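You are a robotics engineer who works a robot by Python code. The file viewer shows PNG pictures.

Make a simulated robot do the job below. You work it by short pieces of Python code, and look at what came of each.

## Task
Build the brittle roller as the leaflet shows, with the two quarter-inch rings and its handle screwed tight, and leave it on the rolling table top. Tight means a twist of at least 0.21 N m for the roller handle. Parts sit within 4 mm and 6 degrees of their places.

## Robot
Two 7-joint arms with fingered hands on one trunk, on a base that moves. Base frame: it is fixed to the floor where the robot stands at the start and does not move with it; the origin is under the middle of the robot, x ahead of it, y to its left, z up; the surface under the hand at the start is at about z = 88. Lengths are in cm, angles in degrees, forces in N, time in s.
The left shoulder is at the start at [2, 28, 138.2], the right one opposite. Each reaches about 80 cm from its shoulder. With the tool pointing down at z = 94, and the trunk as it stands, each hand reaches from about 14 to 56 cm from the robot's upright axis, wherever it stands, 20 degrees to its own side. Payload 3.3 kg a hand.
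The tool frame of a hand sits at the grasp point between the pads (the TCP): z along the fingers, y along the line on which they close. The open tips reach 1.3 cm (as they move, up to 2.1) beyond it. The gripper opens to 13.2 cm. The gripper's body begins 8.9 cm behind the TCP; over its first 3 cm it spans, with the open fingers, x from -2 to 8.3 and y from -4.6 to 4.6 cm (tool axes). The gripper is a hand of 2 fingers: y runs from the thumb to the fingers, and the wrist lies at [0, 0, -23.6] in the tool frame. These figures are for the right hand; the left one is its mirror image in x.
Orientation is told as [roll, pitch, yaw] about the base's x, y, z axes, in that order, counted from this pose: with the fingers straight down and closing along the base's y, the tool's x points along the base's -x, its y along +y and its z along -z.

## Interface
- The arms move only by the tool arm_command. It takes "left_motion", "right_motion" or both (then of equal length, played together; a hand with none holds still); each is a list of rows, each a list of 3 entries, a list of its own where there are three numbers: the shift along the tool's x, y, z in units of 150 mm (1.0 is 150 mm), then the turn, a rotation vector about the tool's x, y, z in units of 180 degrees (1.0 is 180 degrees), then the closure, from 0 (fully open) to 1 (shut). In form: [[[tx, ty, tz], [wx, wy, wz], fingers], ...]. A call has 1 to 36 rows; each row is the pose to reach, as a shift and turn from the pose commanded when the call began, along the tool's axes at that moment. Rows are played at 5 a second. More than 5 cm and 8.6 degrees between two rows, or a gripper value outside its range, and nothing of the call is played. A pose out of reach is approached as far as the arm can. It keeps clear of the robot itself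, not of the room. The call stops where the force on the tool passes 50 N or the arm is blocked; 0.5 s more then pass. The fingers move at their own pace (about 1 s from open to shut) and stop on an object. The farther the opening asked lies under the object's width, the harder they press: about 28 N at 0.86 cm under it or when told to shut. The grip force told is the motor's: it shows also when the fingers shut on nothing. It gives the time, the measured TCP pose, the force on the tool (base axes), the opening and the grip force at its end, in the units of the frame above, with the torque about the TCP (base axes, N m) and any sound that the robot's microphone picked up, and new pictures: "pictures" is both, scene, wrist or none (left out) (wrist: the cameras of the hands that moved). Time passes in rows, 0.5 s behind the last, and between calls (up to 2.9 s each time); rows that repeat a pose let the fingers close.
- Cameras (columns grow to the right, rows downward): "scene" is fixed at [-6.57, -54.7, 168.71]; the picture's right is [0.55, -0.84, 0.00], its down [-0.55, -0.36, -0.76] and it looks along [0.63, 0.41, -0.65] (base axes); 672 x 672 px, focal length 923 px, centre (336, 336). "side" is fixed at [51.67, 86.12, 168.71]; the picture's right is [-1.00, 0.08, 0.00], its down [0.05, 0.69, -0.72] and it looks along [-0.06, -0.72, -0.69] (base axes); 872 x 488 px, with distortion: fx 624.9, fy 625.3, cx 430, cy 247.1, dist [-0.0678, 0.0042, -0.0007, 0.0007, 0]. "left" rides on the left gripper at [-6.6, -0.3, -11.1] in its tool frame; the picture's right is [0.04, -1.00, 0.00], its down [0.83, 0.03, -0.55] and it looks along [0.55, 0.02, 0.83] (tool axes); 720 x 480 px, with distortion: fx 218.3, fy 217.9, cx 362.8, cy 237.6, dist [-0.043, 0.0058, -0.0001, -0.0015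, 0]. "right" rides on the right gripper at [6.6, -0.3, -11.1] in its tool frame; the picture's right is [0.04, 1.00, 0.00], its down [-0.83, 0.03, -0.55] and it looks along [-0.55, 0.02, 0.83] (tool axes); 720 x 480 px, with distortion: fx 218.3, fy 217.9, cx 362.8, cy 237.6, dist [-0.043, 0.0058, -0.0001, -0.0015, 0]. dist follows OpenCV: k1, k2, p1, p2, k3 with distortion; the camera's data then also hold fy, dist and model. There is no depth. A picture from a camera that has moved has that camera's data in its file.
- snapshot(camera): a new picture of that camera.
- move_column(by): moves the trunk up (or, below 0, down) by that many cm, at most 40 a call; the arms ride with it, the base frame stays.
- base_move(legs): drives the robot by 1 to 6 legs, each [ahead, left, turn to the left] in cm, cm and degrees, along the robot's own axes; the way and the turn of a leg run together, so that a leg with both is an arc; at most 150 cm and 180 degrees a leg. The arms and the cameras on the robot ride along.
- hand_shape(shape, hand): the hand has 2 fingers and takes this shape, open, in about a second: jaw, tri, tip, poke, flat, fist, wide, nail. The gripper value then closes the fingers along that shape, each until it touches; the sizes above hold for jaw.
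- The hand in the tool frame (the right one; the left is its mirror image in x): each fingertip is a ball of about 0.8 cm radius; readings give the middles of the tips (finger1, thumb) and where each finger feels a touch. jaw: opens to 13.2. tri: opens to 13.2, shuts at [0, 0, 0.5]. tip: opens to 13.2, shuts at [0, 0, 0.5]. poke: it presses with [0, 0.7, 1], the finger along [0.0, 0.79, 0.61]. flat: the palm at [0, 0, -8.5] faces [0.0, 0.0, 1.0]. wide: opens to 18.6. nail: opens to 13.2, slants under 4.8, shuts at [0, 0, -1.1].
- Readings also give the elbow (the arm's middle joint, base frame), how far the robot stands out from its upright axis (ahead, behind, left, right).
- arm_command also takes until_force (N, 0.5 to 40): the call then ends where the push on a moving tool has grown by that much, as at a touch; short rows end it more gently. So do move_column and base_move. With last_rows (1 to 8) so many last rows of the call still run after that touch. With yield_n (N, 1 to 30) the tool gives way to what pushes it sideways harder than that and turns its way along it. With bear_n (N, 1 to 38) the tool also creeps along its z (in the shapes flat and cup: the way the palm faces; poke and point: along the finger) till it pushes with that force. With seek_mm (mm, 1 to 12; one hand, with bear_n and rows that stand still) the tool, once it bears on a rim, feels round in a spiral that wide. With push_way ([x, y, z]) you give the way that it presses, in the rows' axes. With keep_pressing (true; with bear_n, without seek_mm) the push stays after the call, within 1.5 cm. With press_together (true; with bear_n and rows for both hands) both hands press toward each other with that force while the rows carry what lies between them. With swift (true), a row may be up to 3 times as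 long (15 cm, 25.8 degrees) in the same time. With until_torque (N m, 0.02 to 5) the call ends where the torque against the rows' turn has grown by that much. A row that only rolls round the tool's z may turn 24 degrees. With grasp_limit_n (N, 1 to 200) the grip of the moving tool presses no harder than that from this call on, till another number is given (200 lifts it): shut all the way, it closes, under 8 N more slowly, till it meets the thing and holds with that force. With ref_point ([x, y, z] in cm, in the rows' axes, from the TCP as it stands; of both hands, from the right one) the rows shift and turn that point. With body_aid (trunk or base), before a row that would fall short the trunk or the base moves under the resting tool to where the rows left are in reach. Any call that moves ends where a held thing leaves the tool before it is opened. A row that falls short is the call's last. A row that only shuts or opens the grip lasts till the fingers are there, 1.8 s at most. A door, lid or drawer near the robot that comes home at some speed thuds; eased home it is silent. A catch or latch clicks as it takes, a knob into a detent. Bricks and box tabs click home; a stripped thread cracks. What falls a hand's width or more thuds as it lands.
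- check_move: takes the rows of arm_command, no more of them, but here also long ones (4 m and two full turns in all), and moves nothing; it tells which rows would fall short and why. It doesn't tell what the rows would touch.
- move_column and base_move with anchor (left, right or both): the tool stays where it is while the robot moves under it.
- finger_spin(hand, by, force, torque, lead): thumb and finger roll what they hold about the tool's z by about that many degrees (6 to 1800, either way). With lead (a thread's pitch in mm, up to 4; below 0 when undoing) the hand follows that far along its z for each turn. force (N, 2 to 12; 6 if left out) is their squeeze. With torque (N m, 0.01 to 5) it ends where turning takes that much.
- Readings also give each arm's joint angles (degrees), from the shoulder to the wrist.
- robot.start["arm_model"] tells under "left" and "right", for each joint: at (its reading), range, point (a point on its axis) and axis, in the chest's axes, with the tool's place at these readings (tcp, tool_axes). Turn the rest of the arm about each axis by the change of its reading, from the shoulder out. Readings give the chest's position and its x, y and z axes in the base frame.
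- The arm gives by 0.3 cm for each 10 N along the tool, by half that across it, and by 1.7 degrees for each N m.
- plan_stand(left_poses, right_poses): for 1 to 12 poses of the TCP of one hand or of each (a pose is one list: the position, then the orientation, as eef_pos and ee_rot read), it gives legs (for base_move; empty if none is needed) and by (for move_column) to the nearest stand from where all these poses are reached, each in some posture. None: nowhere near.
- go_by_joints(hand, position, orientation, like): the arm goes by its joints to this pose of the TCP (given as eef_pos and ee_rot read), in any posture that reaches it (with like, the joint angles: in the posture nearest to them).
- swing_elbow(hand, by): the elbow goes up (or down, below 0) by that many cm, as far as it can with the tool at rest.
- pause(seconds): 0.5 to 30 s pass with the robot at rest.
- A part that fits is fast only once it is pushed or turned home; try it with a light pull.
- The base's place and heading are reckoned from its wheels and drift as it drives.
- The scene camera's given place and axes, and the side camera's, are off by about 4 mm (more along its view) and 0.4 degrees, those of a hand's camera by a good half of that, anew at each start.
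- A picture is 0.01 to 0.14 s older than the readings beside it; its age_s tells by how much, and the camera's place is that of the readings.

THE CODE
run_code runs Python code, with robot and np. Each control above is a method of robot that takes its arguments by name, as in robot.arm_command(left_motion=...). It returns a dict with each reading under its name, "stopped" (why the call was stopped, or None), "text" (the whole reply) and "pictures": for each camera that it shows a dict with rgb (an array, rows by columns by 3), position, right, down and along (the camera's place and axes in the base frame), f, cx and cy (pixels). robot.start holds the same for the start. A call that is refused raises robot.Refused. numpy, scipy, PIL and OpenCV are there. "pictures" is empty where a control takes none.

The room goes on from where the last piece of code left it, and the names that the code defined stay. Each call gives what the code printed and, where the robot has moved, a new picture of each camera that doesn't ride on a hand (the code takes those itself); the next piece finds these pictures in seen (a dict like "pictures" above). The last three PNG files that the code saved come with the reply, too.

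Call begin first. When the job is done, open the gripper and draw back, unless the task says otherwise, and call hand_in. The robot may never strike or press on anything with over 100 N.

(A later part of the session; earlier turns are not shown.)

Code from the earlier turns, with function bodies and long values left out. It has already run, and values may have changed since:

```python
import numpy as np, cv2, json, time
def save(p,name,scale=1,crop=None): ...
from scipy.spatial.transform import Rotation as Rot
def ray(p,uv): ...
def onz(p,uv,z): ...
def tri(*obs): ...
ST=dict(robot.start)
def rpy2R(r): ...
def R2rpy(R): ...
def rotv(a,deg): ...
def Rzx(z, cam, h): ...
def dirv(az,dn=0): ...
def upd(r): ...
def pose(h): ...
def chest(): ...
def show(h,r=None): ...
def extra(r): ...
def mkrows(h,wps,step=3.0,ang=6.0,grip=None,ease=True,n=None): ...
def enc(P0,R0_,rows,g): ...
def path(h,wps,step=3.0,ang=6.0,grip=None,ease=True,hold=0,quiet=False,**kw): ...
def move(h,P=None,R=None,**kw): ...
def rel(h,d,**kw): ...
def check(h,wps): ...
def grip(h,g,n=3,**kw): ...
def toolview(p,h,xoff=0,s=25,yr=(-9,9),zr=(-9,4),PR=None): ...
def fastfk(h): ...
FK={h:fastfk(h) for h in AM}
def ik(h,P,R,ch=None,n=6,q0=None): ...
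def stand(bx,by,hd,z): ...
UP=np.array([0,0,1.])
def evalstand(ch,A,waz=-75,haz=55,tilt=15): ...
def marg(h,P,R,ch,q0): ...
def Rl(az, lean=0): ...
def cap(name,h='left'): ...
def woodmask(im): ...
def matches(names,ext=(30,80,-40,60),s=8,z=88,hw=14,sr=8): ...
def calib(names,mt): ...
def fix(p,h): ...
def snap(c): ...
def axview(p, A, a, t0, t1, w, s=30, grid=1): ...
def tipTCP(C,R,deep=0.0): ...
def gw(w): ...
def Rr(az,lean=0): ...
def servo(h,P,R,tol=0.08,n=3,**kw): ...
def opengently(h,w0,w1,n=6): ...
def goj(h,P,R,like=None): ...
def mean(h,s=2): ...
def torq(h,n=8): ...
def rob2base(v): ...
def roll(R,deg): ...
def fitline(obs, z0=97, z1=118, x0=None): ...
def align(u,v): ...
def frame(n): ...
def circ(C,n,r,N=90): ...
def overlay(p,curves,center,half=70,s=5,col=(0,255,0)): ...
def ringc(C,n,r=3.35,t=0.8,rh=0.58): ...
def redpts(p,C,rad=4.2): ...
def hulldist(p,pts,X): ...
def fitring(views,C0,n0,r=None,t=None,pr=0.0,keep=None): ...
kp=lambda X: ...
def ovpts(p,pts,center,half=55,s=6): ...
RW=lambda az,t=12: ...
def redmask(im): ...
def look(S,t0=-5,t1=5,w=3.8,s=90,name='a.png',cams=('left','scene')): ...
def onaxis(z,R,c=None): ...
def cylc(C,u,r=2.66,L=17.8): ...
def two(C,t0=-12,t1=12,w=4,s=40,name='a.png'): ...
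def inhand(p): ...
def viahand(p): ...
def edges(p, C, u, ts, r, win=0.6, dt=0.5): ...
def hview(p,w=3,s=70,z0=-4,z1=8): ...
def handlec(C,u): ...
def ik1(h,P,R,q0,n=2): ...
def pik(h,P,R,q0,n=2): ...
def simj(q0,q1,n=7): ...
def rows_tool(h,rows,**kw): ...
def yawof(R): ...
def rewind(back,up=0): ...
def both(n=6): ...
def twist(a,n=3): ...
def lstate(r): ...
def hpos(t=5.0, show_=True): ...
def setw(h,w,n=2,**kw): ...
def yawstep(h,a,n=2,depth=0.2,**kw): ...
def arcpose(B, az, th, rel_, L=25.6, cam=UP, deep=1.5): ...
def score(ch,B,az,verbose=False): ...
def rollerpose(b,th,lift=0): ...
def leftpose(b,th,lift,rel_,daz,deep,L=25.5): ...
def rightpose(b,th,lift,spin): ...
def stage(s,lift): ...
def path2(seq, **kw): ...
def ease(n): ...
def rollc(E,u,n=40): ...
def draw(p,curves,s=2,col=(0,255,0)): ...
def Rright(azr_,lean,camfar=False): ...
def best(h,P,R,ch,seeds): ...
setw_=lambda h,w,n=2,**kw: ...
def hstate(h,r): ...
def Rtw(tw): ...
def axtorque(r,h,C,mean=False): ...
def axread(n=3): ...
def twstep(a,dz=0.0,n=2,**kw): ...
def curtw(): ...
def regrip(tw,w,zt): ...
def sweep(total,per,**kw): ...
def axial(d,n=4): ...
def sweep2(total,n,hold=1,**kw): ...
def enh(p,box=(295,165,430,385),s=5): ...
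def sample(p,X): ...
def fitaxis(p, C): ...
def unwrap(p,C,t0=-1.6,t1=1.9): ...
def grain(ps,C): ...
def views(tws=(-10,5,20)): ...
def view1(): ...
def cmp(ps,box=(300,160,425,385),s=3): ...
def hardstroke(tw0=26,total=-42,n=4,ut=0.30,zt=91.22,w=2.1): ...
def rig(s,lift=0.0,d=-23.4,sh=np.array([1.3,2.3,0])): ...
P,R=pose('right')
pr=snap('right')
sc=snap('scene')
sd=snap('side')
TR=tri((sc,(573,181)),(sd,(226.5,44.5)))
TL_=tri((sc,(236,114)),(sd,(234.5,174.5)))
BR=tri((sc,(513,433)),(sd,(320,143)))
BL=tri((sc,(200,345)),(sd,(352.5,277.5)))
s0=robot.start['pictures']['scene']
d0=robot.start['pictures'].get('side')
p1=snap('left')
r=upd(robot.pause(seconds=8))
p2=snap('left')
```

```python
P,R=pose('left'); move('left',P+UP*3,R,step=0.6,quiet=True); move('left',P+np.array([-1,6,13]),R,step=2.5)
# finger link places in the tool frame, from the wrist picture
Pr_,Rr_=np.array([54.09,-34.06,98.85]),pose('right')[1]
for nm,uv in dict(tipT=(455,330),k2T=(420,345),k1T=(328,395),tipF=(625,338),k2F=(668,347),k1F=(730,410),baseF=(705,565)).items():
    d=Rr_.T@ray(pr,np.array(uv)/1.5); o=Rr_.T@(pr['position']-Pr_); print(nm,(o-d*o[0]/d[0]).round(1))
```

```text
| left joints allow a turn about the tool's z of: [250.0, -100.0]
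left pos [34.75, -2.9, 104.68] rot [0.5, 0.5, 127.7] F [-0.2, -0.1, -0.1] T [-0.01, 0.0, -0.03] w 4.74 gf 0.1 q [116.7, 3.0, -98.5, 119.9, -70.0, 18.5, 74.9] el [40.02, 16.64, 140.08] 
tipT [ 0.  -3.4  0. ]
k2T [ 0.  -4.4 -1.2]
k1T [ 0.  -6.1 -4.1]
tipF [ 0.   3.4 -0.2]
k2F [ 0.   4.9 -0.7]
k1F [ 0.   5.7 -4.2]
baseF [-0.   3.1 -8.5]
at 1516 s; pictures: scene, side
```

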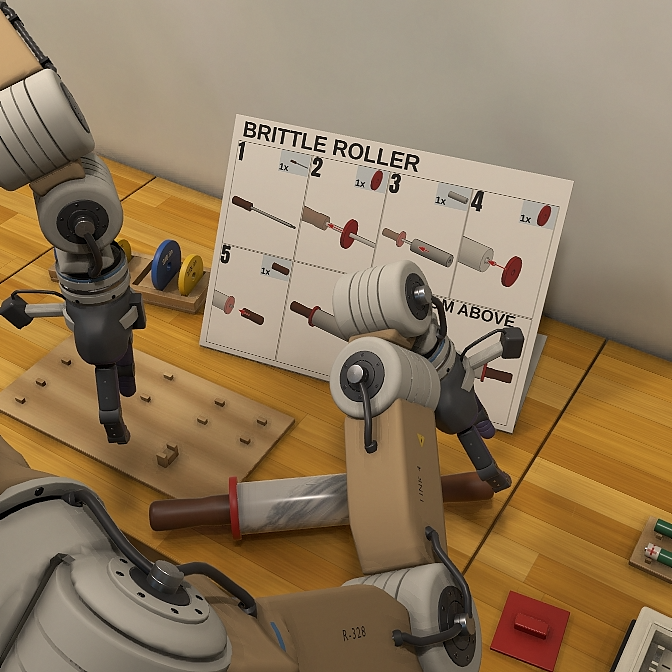

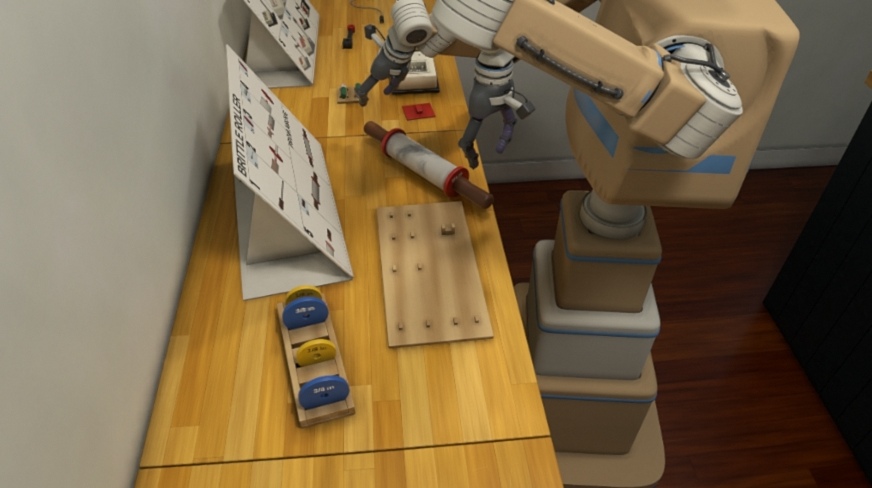

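```python
BRp=np.array([67.1,-31.4,88.5]); BLp=np.array([59.5,9.8,88.5])
eL=(BLp-BRp)/np.linalg.norm(BLp-BRp); bh=np.cross(eL,UP); vL=bh*0.5+UP*0.866; bL=bh*0.866-UP*0.5
print(eL,bh,vL,bL)
def hookpose(ein,s=9,beta=50,b=0.0,rot=0.0,up=0):
    z=np.sin(np.radians(beta))*eL+np.cos(np.radians(beta))*bL; R=np.column_stack([vL,np.cross(z,vL),z]); R=rotv(bL,up)@R
    P=BRp+s*vL+ein*eL+b*bL; Q=rotv(UP,rot)
    return BLp+Q@(P-BLp),Q@R
qR=np.array(ST['right_joint angles'])
for hd in (10,18,26):
  for bx,by in ((9,-5.4),(12,-5.4),(12,-9)):
    ch=stand(bx,by,hd,128); o=[]
    for (P,R) in (hookpose(-3),hookpose(4),hookpose(4,rot=-10.5),hookpose(-3,rot=-10.5)):
        c_,C_=ch; e,mg,q,ps=ik1('right',C_.T@(P-c_),C_.T@R,qR,60); o.append((round(e,1),round(mg),(c_+C_@ps[3]).round(0).tolist()))
    print(hd,bx,by,o,q.round(0))
```

```text
[-0.18  0.98  0.  ] [ 0.98  0.18 -0.  ] [0.49 0.09 0.87] [ 0.85  0.16 -0.5 ]
10 9 -5.4 [(np.float64(0.0), 12, [40.0, -43.0, 115.0]), (np.float64(0.0), 25, [40.0, -38.0, 111.0]), (np.float64(0.0), 1, [40.0, -24.0, 114.0]), (np.float64(1.2), 0, [40.0, -30.0, 112.0])] [  57.   -3.   98.   79.    1. -115.   -5.]
10 12 -5.4 [(np.float64(0.0), 10, [44.0, -37.0, 113.0]), (np.float64(0.0), 6, [44.0, -29.0, 113.0]), (np.float64(2.4), 0, [42.0, -22.0, 113.0]), (np.float64(5.2), 0, [42.0, -29.0, 111.0])] [  54.   -6.   94.   86.   10. -115.  -12.]
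10 12 -9 [(np.float64(0.0), 9, [44.0, -37.0, 113.0]), (np.float64(0.0), 8, [44.0, -31.0, 113.0]), (np.float64(0.0), 21, [27.0, -50.0, 103.0]), (np.float64(4.0), 0, [42.0, -29.0, 112.0])] [  56.  -12.   97.   91.    6. -115.  -10.]
18 9 -5.4 [(np.float64(0.0), 8, [45.0, -36.0, 113.0]), (np.float64(0.0), 4, [45.0, -28.0, 113.0]), (np.float64(3.9), 0, [42.0, -22.0, 112.0]), (np.float64(6.6), 0, [43.0, -28.0, 110.0])] [  52.    3.   98.   86.   13. -115.  -14.]
18 12 -5.4 [(np.float64(0.3), 0, [47.0, -33.0, 112.0]), (np.float64(1.2), 0, [47.0, -26.0, 112.0]), (np.float64(7.9), 0, [44.0, -21.0, 110.0]), (np.float64(10.9), 0, [45.0, -28.0, 109.0])] [  50.    1.   99.   93.   13. -115.  -16.]
18 12 -9 [(np.float64(0.2), 0, [47.0, -33.0, 112.0]), (np.float64(0.0), 0, [46.0, -26.0, 113.0]), (np.float64(0.0), 23, [27.0, -51.0, 104.0]), (np.float64(9.7), 0, [44.0, -28.0, 110.0])] [  52.   -6.   99.   98.   13. -115.  -16.]
26 9 -5.4 [(np.float64(1.2), 0, [48.0, -33.0, 112.0]), (np.float64(2.5), 0, [47.0, -25.0, 111.0]), (np.float64(9.7), 0, [44.0, -21.0, 109.0]), (np.float64(12.2), 0, [45.0, -28.0, 109.0])] [  48.   10.  103.   91.   15. -115.  -17.]
26 12 -5.4 [(np.float64(6.0), 0, [50.0, -31.0, 110.0]), (np.float64(6.6), 0, [49.0, -24.0, 110.0]), (np.float64(14.8), 0, [45.0, -21.0, 107.0]), (np.float64(17.3), 0, [47.0, -28.0, 107.0])] [  44.    9.  103.   98.   18. -115.  -20.]
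26 12 -9 [(np.float64(5.8), 0, [50.0, -31.0, 110.0]), (np.float64(5.0), 0, [48.0, -24.0, 111.0]), (np.float64(2.5), 0, [39.0, -59.0, 123.0]), (np.float64(16.3), 0, [46.0, -28.0, 107.0])] [  45.    2.  102.  104.   19. -115.  -20.]
at 1516 s; pictures: none, as the robot has not moved
```

```python
for nm,ch in (('now',chest()),('h0',stand(9,-5.4,0,128)),('h8',stand(9,-7,8,128))):
    print(nm)
    for (P,R) in (hookpose(-3),hookpose(4),hookpose(4,rot=-10.5)):
        o=ik('right',P,R,ch=ch,n=8,q0=qR); seen_=[]
        for e,m,q,ps in o:
            if e<0.5 and all(np.abs(q-s).max()>25 for s in seen_):
                seen_.append(q); print('   ',P.round(0),round(e,1),round(m),q.round(0),'el',ps[3].round(0),'w',ps[4].round(0),ps[5].round(0))
        if not seen_: print('   none',round(o[0][0],1))
```

```text
now
   none 7.1
   none 4.7
    [ 64. -28.  96.] 0.0 26 [ 58.  19. -38.  28. -58.  23. 125.] el [ 29. -45. 115.] w [ 47. -50. 109.] [ 51. -46. 104.]
    [ 64. -28.  96.] 0.0 21 [ 53.  -0.  64.  23. -61. -64.  64.] el [ 29. -40. 111.] w [ 44. -47. 101.] [ 51. -46. 104.]
    [ 64. -28.  96.] 0.0 21 [  73.   26. -126.   47.   32.   33. -150.] el [ 29. -48. 118.] w [ 44. -49. 105.] [ 51. -46. 104.]
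    [ 64. -28.  96.] 0.0 9 [ 57. -14.  85.  44. -39. -86.  37.] el [ 30. -33. 112.] w [ 45. -43. 103.] [ 51. -46. 104.]
h0
   none 3.2
   none 0.6
    [ 64. -28.  96.] 0.0 20 [ 32.  30.  -9.  62. -64.   6. 131.] el [ 27. -48. 108.] w [ 47. -51. 107.] [ 51. -46. 104.]
    [ 64. -28.  96.] 0.0 9 [  74.   47. -124.   72.   27.   24. -163.] el [ 31. -53. 121.] w [ 45. -49. 106.] [ 51. -46. 104.]
    [ 64. -28.  96.] 0.0 8 [  61.  -15.  110.   66.  -54. -105.   38.] el [ 36. -29. 114.] w [ 46. -41. 102.] [ 51. -46. 104.]
h8
    [ 72. -34.  96.] 0.1 10 [ 61.  21.  88.  12.  -0. -85.   1.] el [ 40. -44. 115.] w [ 57. -51. 107.] [ 62. -54. 104.]
    [ 71. -27.  96.] 0.0 23 [ 60.  33. -56.  25. -53.  45. 133.] el [ 40. -45. 117.] w [ 58. -49. 110.] [ 61. -47. 104.]
    [ 71. -27.  96.] 0.0 21 [  66.   36. -126.   34.   46.   44. -139.] el [ 39. -47. 116.] w [ 55. -50. 104.] [ 61. -47. 104.]
    [ 71. -27.  96.] 0.0 21 [ 54.  10.  86.  23. -55. -82.  51.] el [ 39. -39. 112.] w [ 55. -46. 101.] [ 61. -47. 104.]
    [ 71. -27.  96.] 0.0 16 [ 68.  13.  94.  18.  56. -78. -51.] el [ 42. -40. 118.] w [ 60. -45. 111.] [ 61. -47. 104.]
    [ 64. -28.  96.] 0.0 22 [ 17.  33.   4.  79. -62.   3. 138.] el [ 27. -49. 106.] w [ 47. -51. 106.] [ 51. -46. 104.]
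    [ 64. -28.  96.] 0.0 4 [  65.  -17.  113.   85.  -30. -111.   14.] el [ 40. -25. 115.] w [ 47. -40. 104.] [ 51. -46. 104.]
    [ 64. -28.  96.] 0.0 2 [  69.   61. -117.   86.   24.   18. -170.] el [ 33. -56. 121.] w [ 45. -50. 107.] [ 51. -46. 104.]
at 1516 s; pictures: none, as the robot has not moved
```

```python
zm=np.array([0.8,0.2,-0.57]); zm/=np.linalg.norm(zm); xm=UP-zm*(zm@UP); xm/=np.linalg.norm(xm); Rm_=np.column_stack([xm,np.cross(zm,xm),zm])
P,R=pose('right')
Rh=Rot.from_matrix(R).as_matrix()@Rot.from_rotvec(Rot.from_matrix(R.T@Rm_).as_rotvec()*0.3).as_matrix()
wps=[(np.array([57.5,-35.5,101.5]),Rh),(np.array([63,-38,104]),Rm_)]
c=check('right',wps)
ch=stand(10,-1.5,20,128)
for (Pq,Rq) in ((np.array([63,-38,104]),Rm_),hookpose(-3),hookpose(4),hookpose(4,rot=-10.5),hookpose(-3,rot=-10.5)):
    o=ik('right',Pq,Rq,ch=ch,n=6,q0=np.array([40,30,-20,50,-55,20,133.])); seen_=[]
    for e,m,q,ps in o:
        if e<0.5 and q[2]<40 and q[6]>0 and all(np.abs(q-s).max()>25 for s in seen_):
            seen_.append(q); print('   ',Pq.round(0),round(e,1),round(m),q.round(0),'el',ps[3].round(0),'w',ps[4].round(0),ps[5].round(0))
```

```text
6 right hand would fall short: row 6 (row 6: the arm would meet the robot's body; short by 1.2 cm and 9.0 degrees; another posture of the arm reaches the last pose; with body_aid the robot looks for a place from which the rows are in reach)
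right fingertips at the last pose, as now bent (base frame): [[64.1, -41.1, 103.7], [62.6, -34.7, 103.7]]
    [ 72. -34.  96.] 0.0 22 [ 51.  58. -66.  24. -44.  71. 139.] el [ 43. -44. 118.] w [ 60. -53. 110.] [ 62. -54. 104.]
    [ 71. -27.  96.] 0.0 22 [ 26.  56. -15.  50. -62.  37. 130.] el [ 39. -46. 114.] w [ 58. -50. 110.] [ 61. -47. 104.]
    [ 64. -28.  96.] 0.0 23 [-13.  42.  30.  88. -61.  15. 141.] el [ 27. -47. 107.] w [ 47. -50. 108.] [ 51. -46. 104.]
    [ 64. -35.  96.] 0.0 22 [-16.  52.  29.  74. -62.  29. 136.] el [ 28. -50. 111.] w [ 47. -56. 109.] [ 51. -53. 104.]
at 1516 s; pictures: scene, side
```

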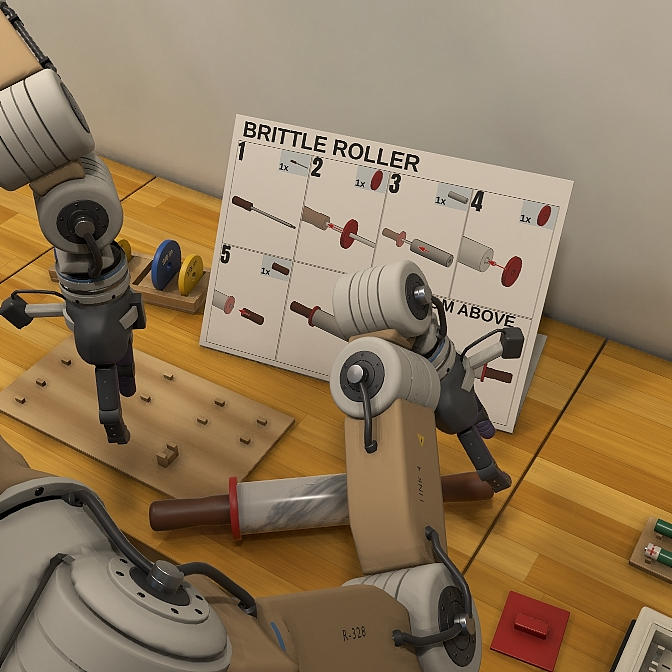

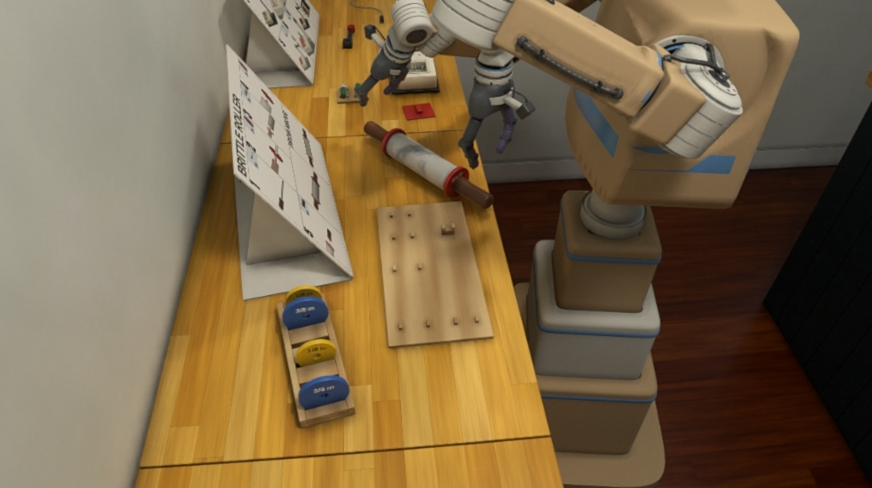

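```python
Rk=hookpose(0)[1]; P,R=pose('right')
def slerp(A,B,t): return A@Rot.from_rotvec(Rot.from_matrix(A.T@B).as_rotvec()*t).as_matrix()
for wps in ([(np.array([60,-36,101.]),slerp(R,Rk,0.2)),(np.array([64,-36,102.]),slerp(R,Rk,0.5)),(np.array([61,-33,104.]),Rk)],
            [(np.array([61,-38,101.]),slerp(R,Rk,0.2)),(np.array([67,-38,103.]),slerp(R,Rk,0.55)),(np.array([62,-34,104.]),Rk)]):
    check('right',wps)
    q=np.array(ST['right_joint angles'])
    for Pq,Rq in wps:
        o=ik('right',Pq,Rq,n=5,q0=q)
        for e,m,qq,ps in o[:3]: print('   ',Pq,round(e,1),round(m),qq.round(0),'el',ps[3].round(0))
```

```text
9 right hand would fall short: row 5 (row 5: the arm would meet the robot's body; short by 1.4 cm and 10.0 degrees; another posture of the arm reaches the last pose; with body_aid the robot looks for a place from which the rows are in reach)
right fingertips at the last pose, as now bent (base frame): [[63.7, -34.3, 102.6], [58.6, -30.9, 105.1]]
    [ 60. -36. 101.] 0.0 18 [ 38.   5. -23.  93.   9. -97. 128.] el [ 25. -38. 107.]
    [ 60. -36. 101.] 0.0 17 [ 41.   6. -31.  92.  33. -98. 112.] el [ 26. -38. 107.]
    [ 60. -36. 101.] 0.0 17 [ 42.   6. -34.  91.  42. -98. 106.] el [ 26. -39. 108.]
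    [ 64. -36. 102.] 0.0 30 [  86.   42.  -95.   86.  -36.  -14. -142.] el [ 26. -54. 126.]
    [ 64. -36. 102.] 0.0 11 [ 44. -12.  34.  81. -59. -82. 123.] el [ 27. -32. 108.]
    [ 64. -36. 102.] 0.0 4 [ 42. -19.  34.  87. -29. -86.  93.] el [ 27. -29. 108.]
    [ 61. -33. 104.] 0.0 23 [ 74.  28. -69.  29. -61.  51. 135.] el [ 30. -49. 121.]
    [ 61. -33. 104.] 0.0 18 [ 64.   6.  85.  20. -66. -96.  65.] el [ 30. -43. 115.]
    [ 61. -33. 104.] 0.0 13 [ 77.   6.  75.  15.  66. -90. -52.] el [ 32. -43. 122.]
9 every row is in reach
right fingertips at the last pose, as now bent (base frame): [[64.7, -35.3, 102.6], [59.6, -31.9, 105.1]]
    [ 61. -38. 101.] 0.0 20 [ 39.   4. -18.  90.   6. -95. 126.] el [ 25. -38. 107.]
    [ 61. -38. 101.] 0.0 20 [ 41.   5. -25.  89.  31. -95. 108.] el [ 26. -38. 107.]
    [ 61. -38. 101.] 0.0 19 [ 42.   5. -28.  87.  41. -96. 101.] el [ 26. -38. 108.]
    [ 67. -38. 103.] 0.0 24 [  89.   39. -101.   74.  -29.    1. -148.] el [ 27. -54. 127.]
    [ 67. -38. 103.] 0.0 20 [ 51.  -3.  32.  65. -62. -72. 124.] el [ 29. -37. 111.]
    [ 67. -38. 103.] 0.0 11 [ 51. -12.  42.  71. -41. -82.  96.] el [ 29. -33. 111.]
    [ 62. -34. 104.] 0.0 22 [ 77.  26. -83.  24. -51.  62. 144.] el [ 30. -48. 122.]
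    [ 62. -34. 104.] 0.0 15 [ 76.   5.  73.  17.  53. -93. -39.] el [ 32. -43. 121.]
    [ 62. -34. 104.] 0.0 15 [ 65.   8.  82.  17. -54. -92.  55.] el [ 30. -44. 116.]
at 1516 s; pictures: scene, side
```

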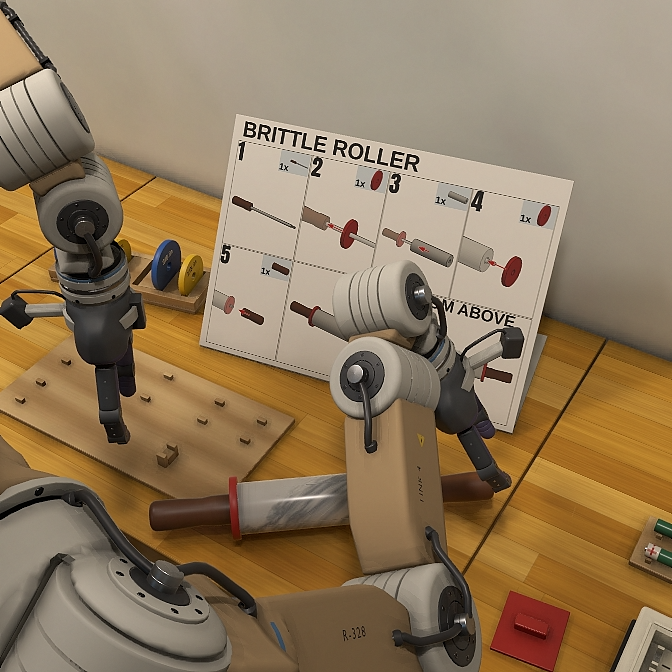

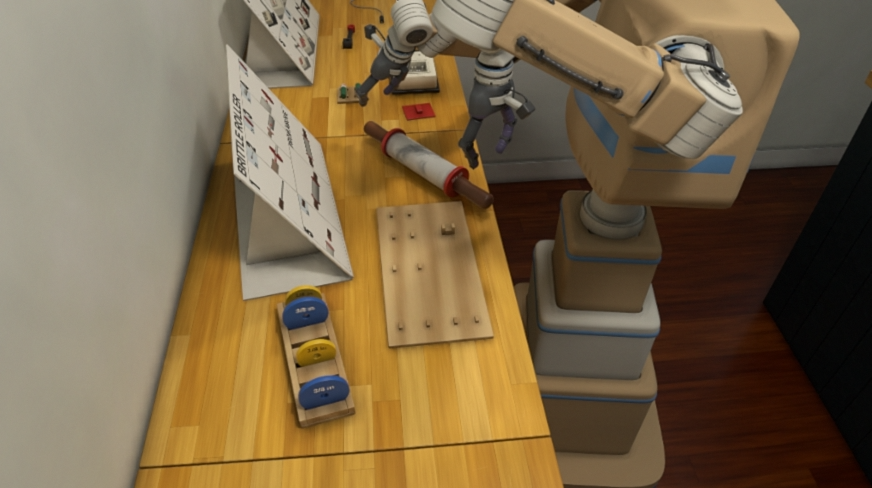

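```python
r=path('right',wps,step=2.0,ang=5)
pr=snap('right'); save(pr,'a.png',scale=1.5)
```

```text
| right joints allow a turn about the tool's z of: [210.0, -230.0]
right pos [61.98, -34.03, 104.03] rot [-50.8, 59.9, -170.4] F [-0.2, 0.1, -0.6] T [0.02, 0.03, 0.03] w 4.95 gf 0.0 q [67.0, -2.6, 91.0, 37.2, -44.4, -106.2, 43.9] el [31.61, -38.85, 116.44]
at 1523 s; pictures: scene, side, a.png
```

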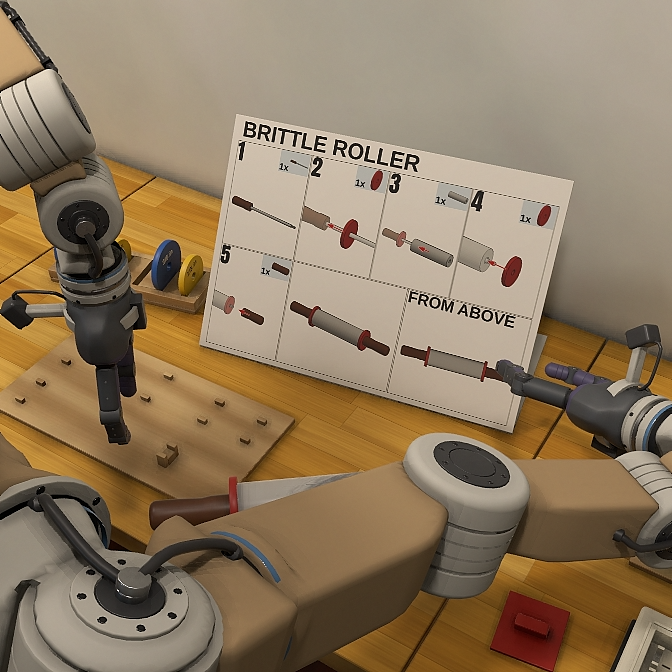

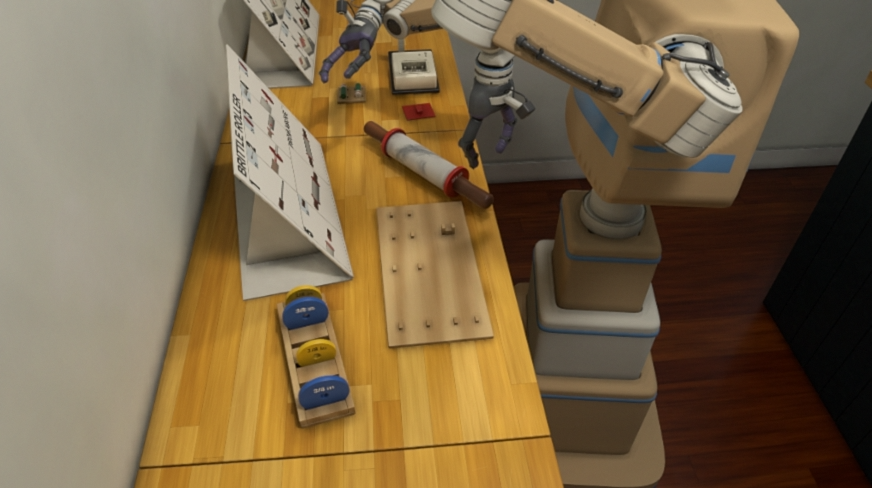

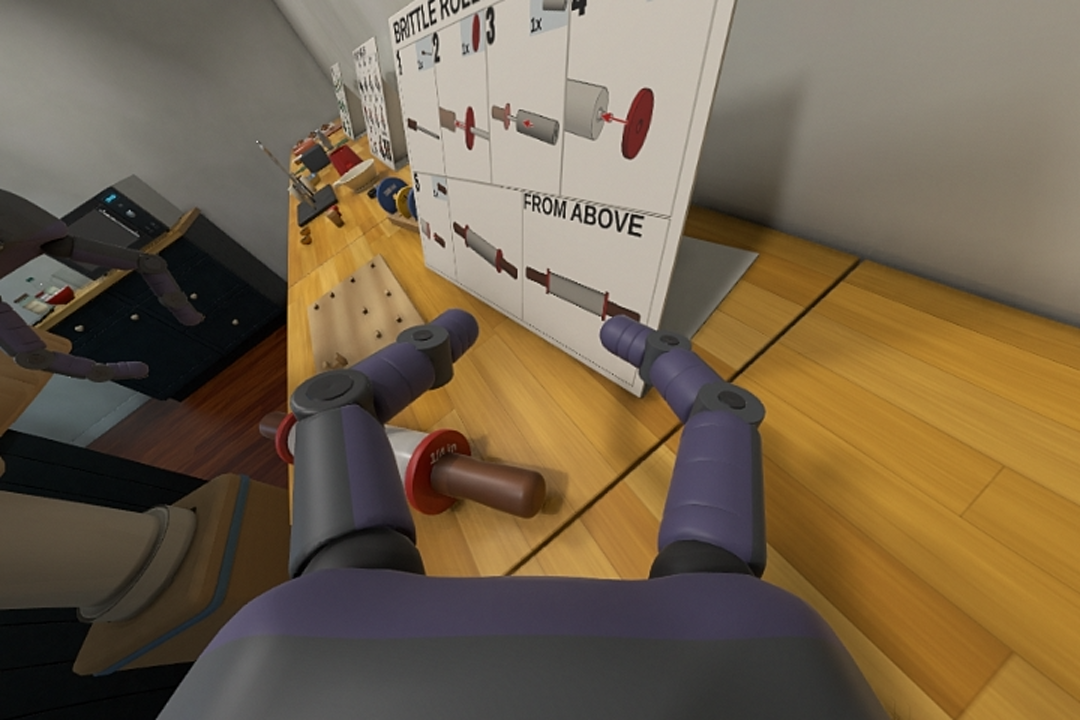

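```python
qR=np.array(ST['right_joint angles'])
for beta in (35,42):
  for hd in (0,6,12):
    for bx,by in ((8.6,-3),(11,-3)):
        ch=stand(bx,by,hd,128); c_,C_=ch; o=[]; q=qR
        for (P,R) in (hookpose(-2,beta=beta),hookpose(4,beta=beta),hookpose(4,beta=beta,rot=-10.5),hookpose(-2,beta=beta,rot=-10.5)):
            e,mg,q,ps=ik1('right',C_.T@(P-c_),C_.T@R,qR,60); o.append((float(round(e,1)),round(mg),int(q[3]),int(q[5]),int(q[1])))
        print(beta,hd,bx,by,o)
```

```text
35 0 8.6 -3 [(0.0, 23, 24, -73, 8), (0.0, 23, 36, -69, 0), (0.5, 0, 82, -96, -23), (0.0, 8, 78, -100, -14)]
35 0 11 -3 [(0.0, 29, 31, -76, 7), (0.0, 18, 47, -78, -5), (2.8, 0, 90, -101, -23), (0.0, 5, 87, -105, -17)]
35 6 8.6 -3 [(0.0, 28, 34, -78, 11), (0.0, 20, 51, -84, -3), (0.0, 1, 94, -101, -21), (0.0, 9, 89, -105, -13)]
35 6 11 -3 [(0.0, 21, 49, -93, 3), (0.0, 12, 66, -97, -10), (0.6, 0, 100, -105, -23), (0.0, 5, 95, -109, -15)]
35 12 8.6 -3 [(0.0, 18, 53, -97, 7), (0.0, 15, 70, -99, -6), (0.0, 4, 102, -106, -18), (0.0, 4, 96, -110, -9)]
35 12 11 -3 [(0.0, 10, 69, -105, 0), (0.0, 10, 80, -104, -10), (0.0, 3, 107, -110, -20), (0.0, 0, 101, -114, -10)]
42 0 8.6 -3 [(1.1, 15, 17, -79, 11), (0.0, 21, 22, -75, 5), (0.0, 4, 75, -101, -18), (0.0, 11, 68, -104, -9)]
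42 0 11 -3 [(0.0, 20, 22, -83, 10), (0.0, 26, 28, -76, 4), (0.0, 1, 85, -106, -22), (0.0, 6, 79, -108, -13)]
42 6 8.6 -3 [(0.0, 21, 22, -83, 16), (0.0, 25, 31, -80, 7), (0.0, 5, 87, -106, -17), (0.0, 5, 80, -109, -8)]
42 6 11 -3 [(0.0, 22, 23, -84, 17), (0.0, 17, 50, -97, -1), (0.0, 3, 94, -110, -19), (0.0, 1, 87, -113, -10)]
42 12 8.6 -3 [(0.0, 22, 24, -85, 22), (0.0, 14, 55, -101, 1), (0.0, 3, 95, -111, -14), (0.0, 0, 88, -114, -4)]
42 12 11 -3 [(0.0, 9, 52, -106, 9), (0.0, 7, 71, -108, -5), (0.4, 0, 100, -115, -16), (2.8, 0, 93, -115, -6)]
at 1523 s; pictures: none, as the robot has not moved
```

```python
pl=snap('left'); save(pl,'a.png',scale=1.5)
print(robot.plan_stand(right_poses=[[float(x) for x in P]+[float(x) for x in R2rpy(R)] for P,R in (hookpose(-2,beta=37),hookpose(4,beta=37),hookpose(4,beta=37,rot=-10.5))])['text'])
```

```text
legs: [[15.0, 7.5, 0.0]]
by: -10.0
at 1523 s; pictures: scene, side, a.png
```

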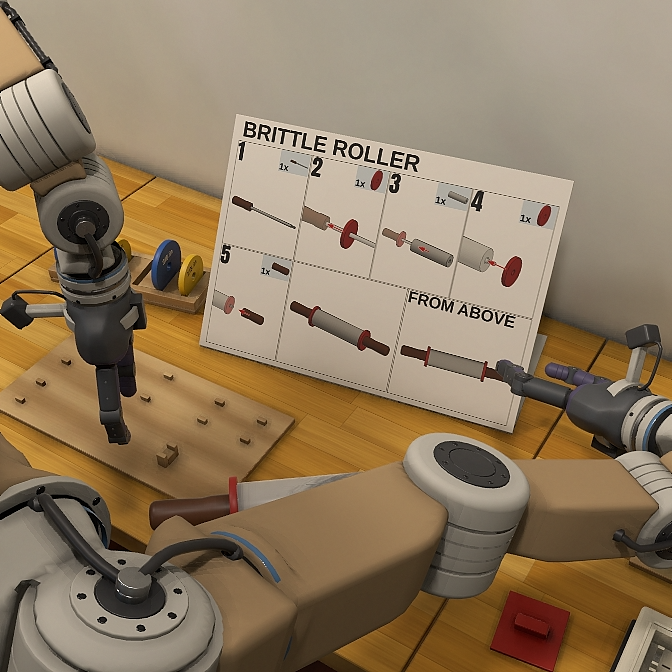

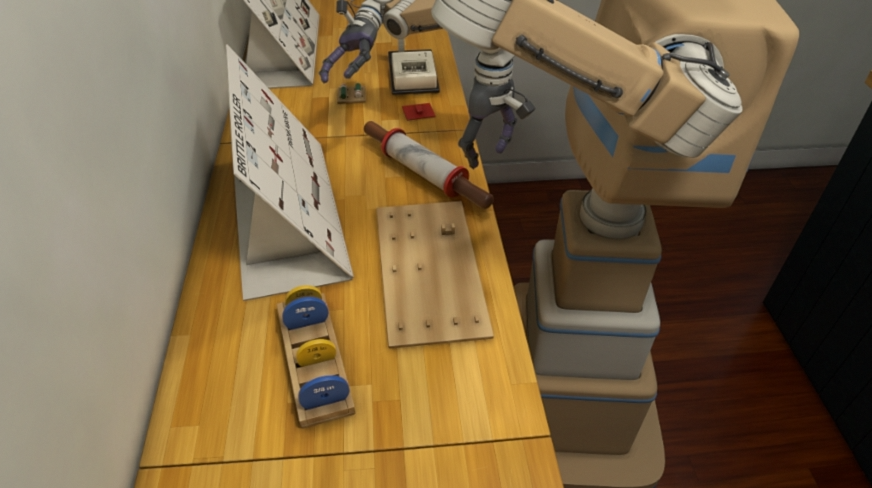

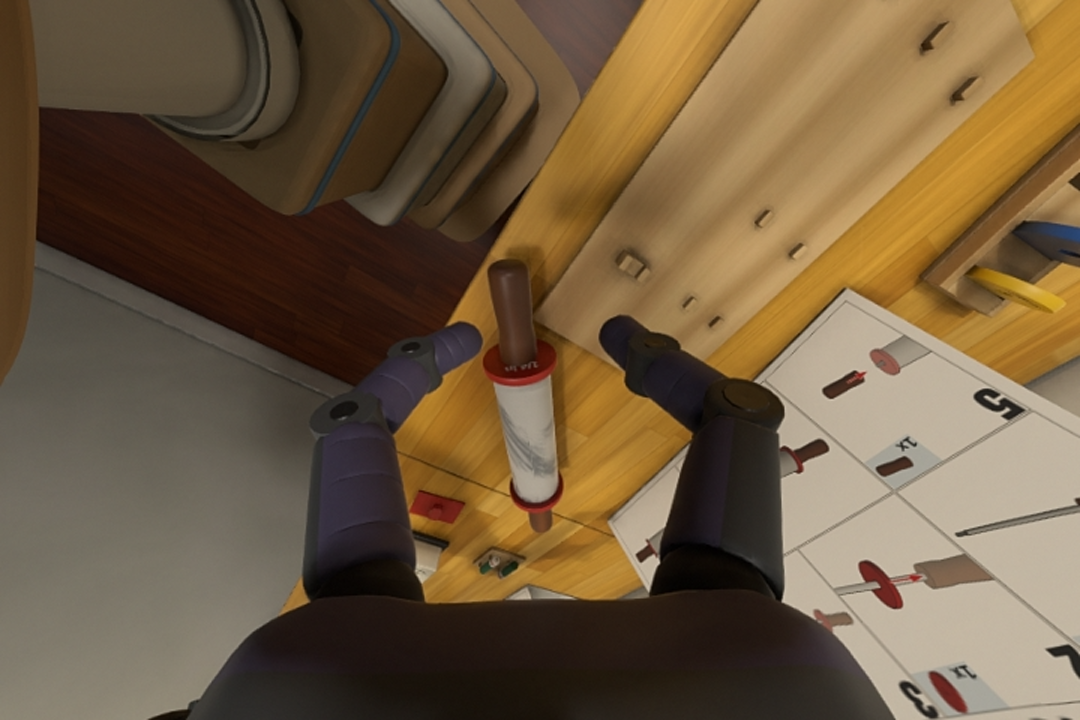

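```python
r=upd(robot.base_move(legs=[[0.0,4.0,0],[0.0,1.5,15.7]],anchor='right')); print(r['text'])
```

```text
time_s: 1526.8
left_eef_pos: [34.55, 6.56, 104.59]
left_ee_rot: [0.5, 0.5, 138.2]
left_contact_force: [-0.8, 0.3, -0.6]
left_ft_torque: [0.03, -0.04, -0.04]
left_grip_width: 4.74
left_grasp_force: 0.1
left_shape: jaw
left_fingertips: [[0.04, 3.23, 0.42], [-0.05, -3.21, 0.48]]
left_joint angles: [116.6, 3.2, -98.6, 120.1, -69.9, 18.3, 74.9]
left_elbow: [36.18, 26.75, 140.28]
right_eef_pos: [61.93, -34.51, 104.0]
right_ee_rot: [-50.2, 60.0, -170.2]
right_contact_force: [-0.2, -0.2, -0.9]
right_ft_torque: [-0.01, -0.01, 0.02]
right_grip_width: 4.95
right_grasp_force: 0.0
right_shape: jaw
right_fingertips: [[-0.02, 3.37, 0.56], [0.01, -3.32, 0.49]]
right_joint angles: [62.1, 24.5, 112.4, 12.8, -83.2, -116.5, 77.5]
right_elbow: [33.56, -42.49, 114.81]
trunk travel left (down, up): [-56.1, 20.0]
robot x, y, heading: [8.09, -0.72, 1.3]
stands out: [57.1, 29.0, 33.6, 60.2]
chest position: [8.82, -0.83, 127.82]
chest axes: [[0.9995, 0.0281, -0.0128], [-0.0281, 0.9996, 0.0018], [0.0129, -0.0014, 0.9999]]
cut short: leg 2
at 1527 s; pictures: scene, side
```

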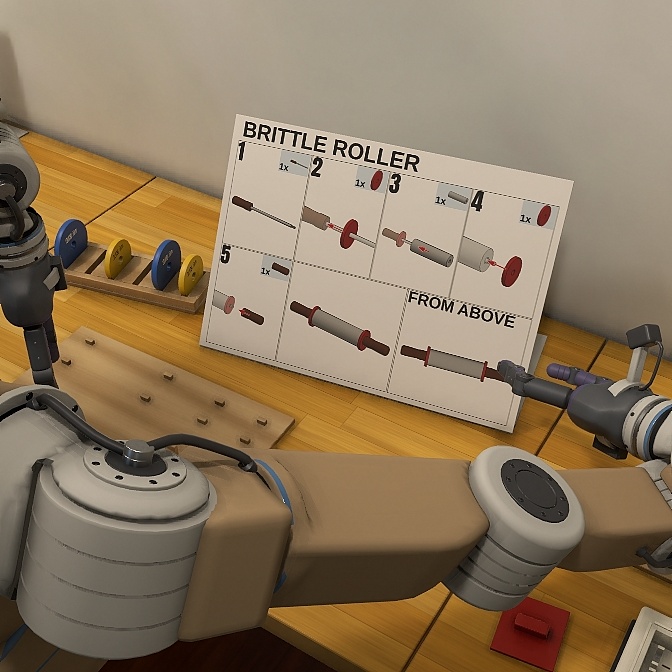

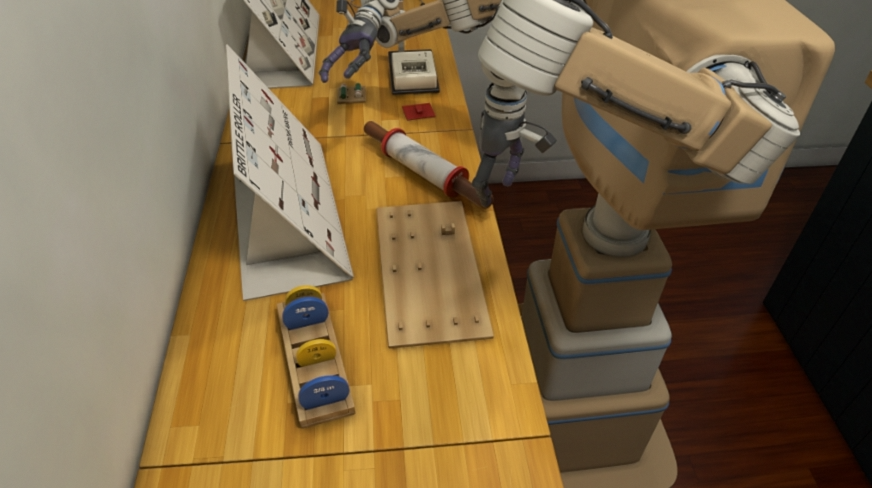

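```python
R35=hookpose(0,beta=36)[1]
Pm=np.array([65.5,-34.5,101.5])
check('right',[(Pm,R35)])
check('right',[(Pm,R35),hookpose(-3.5,beta=36),hookpose(3.8,beta=36),hookpose(3.8,beta=36,rot=-5),hookpose(3.8,beta=36,rot=-10.5)])
```

```text
1 right hand would fall short: row 1 (row 1: joint 5, 6 at its end (1 is at the shoulder); short by 3.1 cm and 11.0 degrees; another posture of the arm reaches the last pose; with body_aid the robot looks for a place from which the rows are in reach)
right fingertips at the last pose, as now bent (base frame): [[67.8, -36.4, 100.3], [63.5, -31.8, 102.2]]
6 right hand would fall short: row 1 (row 1: joint 5, 6 at its end (1 is at the shoulder); short by 3.1 cm and 11.0 degrees; another posture of the arm reaches the last pose; with body_aid the robot looks for a place from which the rows are in reach)
right fingertips at the last pose, as now bent (base frame): [[65.9, -30.7, 95.1], [62.5, -25.3, 97.0]]
at 1527 s; pictures: scene, side
```

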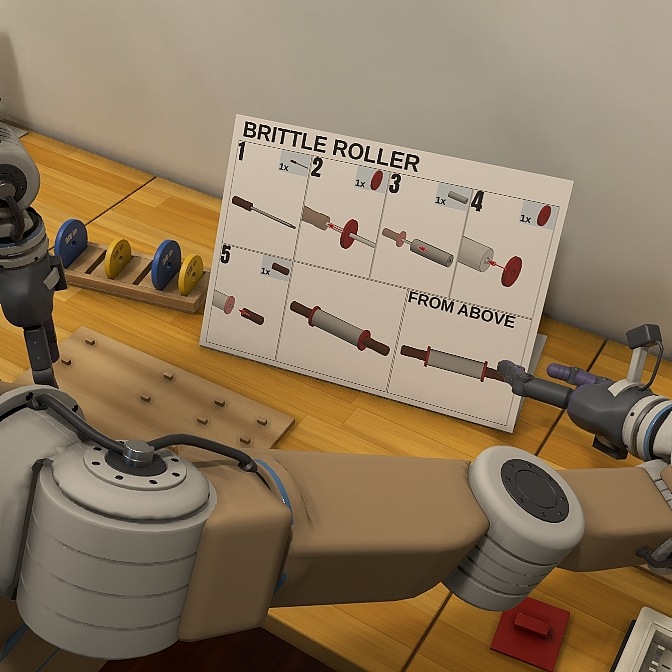

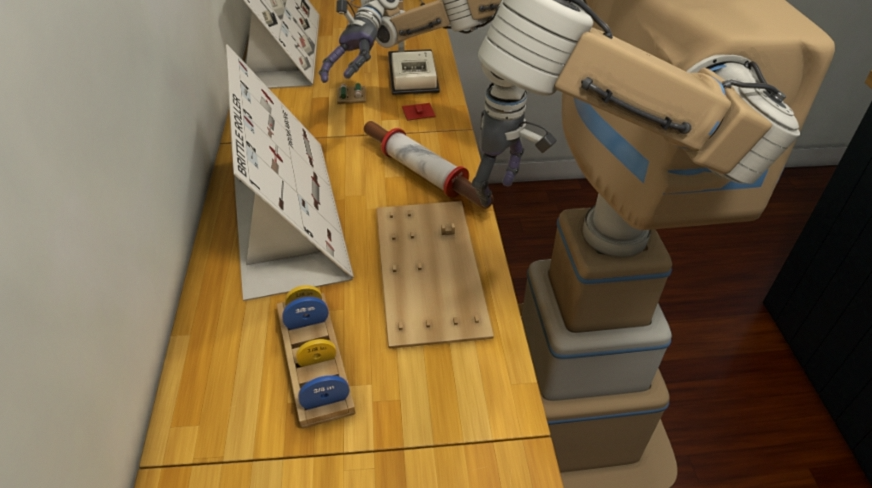

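```python
qR=np.array(ST['right_joint angles']); c_,C_=chest()
Pm=np.array([63.5,-35.5,102.5])
e,mg,qn,ps=ik1('right',C_.T@(Pm-c_),C_.T@R35,np.array([60,0,75,50,-30,-90,40.]),60); print(e,mg,qn.round(0))
for t in np.linspace(0,1,7):
    p_,r_,ps,_=FK['right'](qR+(qn-qR)*t); print((c_+C_@p_).round(1),(C_@r_)[:,2].round(2),'el',(c_+C_@ps[3]).round(0),'w',(c_+C_@ps[4]).round(0),(c_+C_@ps[5]).round(0))
```

```text
5.279315421976898e-13 0.4106079332550081 [  66.   -5.   91.   75.  -17. -115.   15.]
[ 61.4 -34.8 104.1] [ 0.42  0.85 -0.32] el [ 33. -43. 115.] w [ 49. -52. 106.] [ 51. -55. 112.]
[ 61.8 -34.7 102. ] [ 0.4   0.85 -0.35] el [ 34. -41. 115.] w [ 49. -51. 105.] [ 52. -55. 110.]
[ 62.2 -34.7 100.6] [ 0.4   0.84 -0.37] el [ 35. -38. 115.] w [ 48. -51. 105.] [ 53. -54. 109.]
[ 62.5 -34.8  99.9] [ 0.42  0.82 -0.39] el [ 36. -36. 115.] w [ 48. -50. 106.] [ 53. -54. 109.]
[ 62.9 -35.  100. ] [ 0.45  0.79 -0.41] el [ 37. -33. 115.] w [ 48. -49. 107.] [ 52. -54. 110.]
[ 63.2 -35.3 100.9] [ 0.51  0.75 -0.41] el [ 37. -31. 115.] w [ 47. -47. 109.] [ 51. -53. 111.]
[ 63.5 -35.5 102.5] [ 0.58  0.71 -0.4 ] el [ 38. -29. 115.] w [ 47. -46. 111.] [ 50. -52. 112.]
at 1527 s; pictures: none, as the robot has not moved
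```

```python
def simR(q0,q1,n=9):
    c_,C_=chest()
    for t in np.linspace(0,1,n):
        p_,r_,ps,_=FK['right'](q0+(q1-q0)*t); print('  ',(c_+C_@p_).round(1),(C_@r_)[:,2].round(2),'x',(C_@r_)[:,0].round(2),'el',(c_+C_@ps[3]).round(0),'w',(c_+C_@ps[4]).round(0),(c_+C_@ps[5]).round(0))
Pm=np.array([63.5,-35.5,104])
R45=hookpose(0,beta=45)[1]
e,mg,qn,ps=ik1('right',C_.T@(Pm-c_),C_.T@R45,np.array([60,30,-60,40,-50,40,135.]),60); print(e,mg,qn.round(0)); simR(qR,qn)
for nm,ch in (('now',chest()),('h8',stand(9.5,-0.5,8,128)),('h14',stand(9.5,-0.5,14,128))):
    c2,C2=ch
    for seed in (qn,np.array([55,10,70,25,-30,-75,40.])):
        o=[]
        for (P,R) in (hookpose(-3,beta=42),hookpose(4,beta=42),hookpose(4,beta=42,rot=-10.5),hookpose(-3,beta=42,rot=-10.5)):
            e,mg,q,ps=ik1('right',C2.T@(P-c2),C2.T@R,seed,60); o.append((float(round(e,1)),round(mg),q.round(0).astype(int).tolist()))
        print(nm,o)
```

```text
2.4267807448965003e-06 18.92516486472975 [ 63.  51. -53.  43. -65.  43. 135.]
   [ 61.4 -34.8 104.1] [ 0.42  0.85 -0.32] x [0.49 0.08 0.87] el [ 33. -43. 115.] w [ 49. -52. 106.] [ 51. -55. 112.]
   [ 64.3 -39.2 104.9] [ 0.54  0.74 -0.39] x [0.57 0.02 0.82] el [ 33. -44. 116.] w [ 48. -56. 108.] [ 51. -57. 114.]
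   [ 67.2 -43.4 106.3] [ 0.66  0.61 -0.44] x [ 0.58 -0.03  0.82] el [ 33. -46. 117.] w [ 47. -59. 112.] [ 52. -58. 117.]
   [ 69.8 -46.5 108.4] [ 0.75  0.5  -0.44] x [ 0.53 -0.05  0.84] el [ 33. -47. 119.] w [ 46. -61. 115.] [ 52. -58. 119.]
   [ 71.8 -47.6 110.6] [ 0.8   0.43 -0.41] x [ 0.46 -0.02  0.89] el [ 32. -47. 120.] w [ 47. -61. 119.] [ 53. -58. 120.]
   [ 72.8 -46.2 111.8] [ 0.82  0.45 -0.36] x [0.39 0.03 0.92] el [ 32. -48. 120.] w [ 48. -61. 121.] [ 54. -57. 120.]
   [ 72.2 -42.9 111.1] [ 0.77  0.54 -0.34] x [0.36 0.07 0.93] el [ 32. -48. 120.] w [ 49. -59. 122.] [ 54. -56. 119.]
   [ 69.2 -38.9 108.2] [ 0.66  0.67 -0.34] x [0.39 0.09 0.92] el [ 31. -49. 120.] w [ 49. -58. 121.] [ 54. -55. 116.]
   [ 63.5 -35.5 104. ] [ 0.47  0.81 -0.35] x [0.49 0.09 0.87] el [ 30. -50. 120.] w [ 49. -56. 118.] [ 52. -55. 112.]
now [(4.5, 0, [66, 27, -96, 6, -4, 69, 172]), (0.0, 17, [67, 28, -78, 19, -34, 53, 150]), (0.0, 24, [26, 34, -2, 71, -60, 0, 136]), (0.0, 23, [33, 43, -10, 57, -61, 14, 132])]
now [(2.0, 5, [65, 21, 84, 7, 0, -77, 2]), (0.0, 21, [59, 8, 80, 23, -32, -79, 32]), (0.0, 8, [64, -15, 108, 76, -45, -104, 30]), (0.0, 9, [62, -2, 107, 64, -45, -106, 32])]
h8 [(0.0, 17, [63, 42, -80, 19, -31, 64, 152]), (0.0, 23, [48, 41, -30, 39, -61, 25, 127]), (0.0, 25, [9, 38, 11, 84, -59, 1, 141]), (0.0, 24, [11, 48, 8, 72, -60, 14, 137])]
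h8 [(0.0, 20, [56, 22, 91, 22, -28, -88, 25]), (0.0, 16, [52, 13, 90, 31, -68, -85, 62]), (0.0, 3, [64, -14, 108, 90, -20, -112, 6]), (0.0, 1, [60, -2, 105, 80, -15, -114, 5])]
h14 [(0.0, 24, [54, 53, -56, 26, -53, 53, 132]), (0.0, 23, [30, 48, -11, 54, -61, 20, 131]), (0.0, 25, [-3, 39, 23, 91, -59, 2, 143]), (0.0, 24, [-5, 48, 24, 79, -60, 15, 139])]
h14 [(0.0, 17, [49, 30, 98, 19, -56, -88, 48]), (0.0, 7, [61, 4, 108, 63, -40, -108, 27]), (1.0, 0, [61, -10, 107, 97, -7, -115, -4]), (2.9, 0, [58, 3, 104, 86, -4, -115, -4])]
at 1527 s; pictures: none, as the robot has not moved
```

```python
Pm=np.array([61.5,-38,104])
e,mg,qn,ps=ik1('right',C_.T@(Pm-c_),C_.T@R45,qn,60); print(e,mg,qn.round(0)); simR(qR,qn,5)
r=goj('right',Pm,R45,like=qn)
if r['stopped'] is None and ST['right_joint angles'][2]<0:
    r=upd(robot.base_move(legs=[[1.2,0.3,9.5]],anchor='right')); extra(r); show('right',r); print(r['robot x, y, heading'])
    check('right',[hookpose(-3,beta=45),hookpose(4,beta=45),hookpose(4,beta=45,rot=-5),hookpose(4,beta=45,rot=-10.5)])
```

```text
2.2340741659911066e-06 19.198082700510056 [ 62.  56. -54.  45. -65.  47. 135.]
   [ 61.4 -34.8 104.1] [ 0.42  0.85 -0.32] x [0.49 0.08 0.87] el [ 33. -43. 115.] w [ 49. -52. 106.] [ 51. -55. 112.]
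   [ 67.  -44.9 106.4] [ 0.68  0.59 -0.44] x [ 0.57 -0.04  0.82] el [ 32. -46. 118.] w [ 46. -60. 112.] [ 51. -59. 117.]
   [ 71.3 -50.  111.3] [ 0.83  0.39 -0.4 ] x [ 0.44 -0.01  0.9 ] el [ 32. -48. 120.] w [ 46. -63. 119.] [ 52. -59. 121.]
   [ 71.2 -45.4 111.7] [ 0.79  0.52 -0.33] x [0.33 0.1  0.94] el [ 31. -50. 121.] w [ 47. -61. 123.] [ 53. -58. 120.]
   [ 61.5 -38.  104. ] [ 0.47  0.81 -0.35] x [0.49 0.09 0.87] el [ 29. -51. 120.] w [ 47. -58. 119.] [ 50. -57. 112.]
right pos [61.5, -38.14, 104.06] rot [-44.7, 60.0, -169.3] F [-0.4, -0.2, -0.5] T [-0.03, 0.0, 0.04] w 4.95 gf 0.0 q [60.9, 56.3, -51.1, 45.6, -67.0, 45.7, 133.0] el [28.66, -51.09, 120.58] 
right pos [61.55, -38.11, 104.09] rot [-44.9, 60.1, -169.7] F [-0.6, 0.0, 0.7] T [0.02, -0.01, 0.0] w 4.95 gf 0.0 q [11.7, 71.2, -3.7, 69.2, -59.9, 43.3, 142.9] el [26.6, -53.35, 119.25] 
[9.24, 0.1, 11.4]
5 every row is in reach
right fingertips at the last pose, as now bent (base frame): [[66.3, -30.0, 94.9], [62.2, -25.3, 97.2]]
at 1533 s; pictures: scene, side
```

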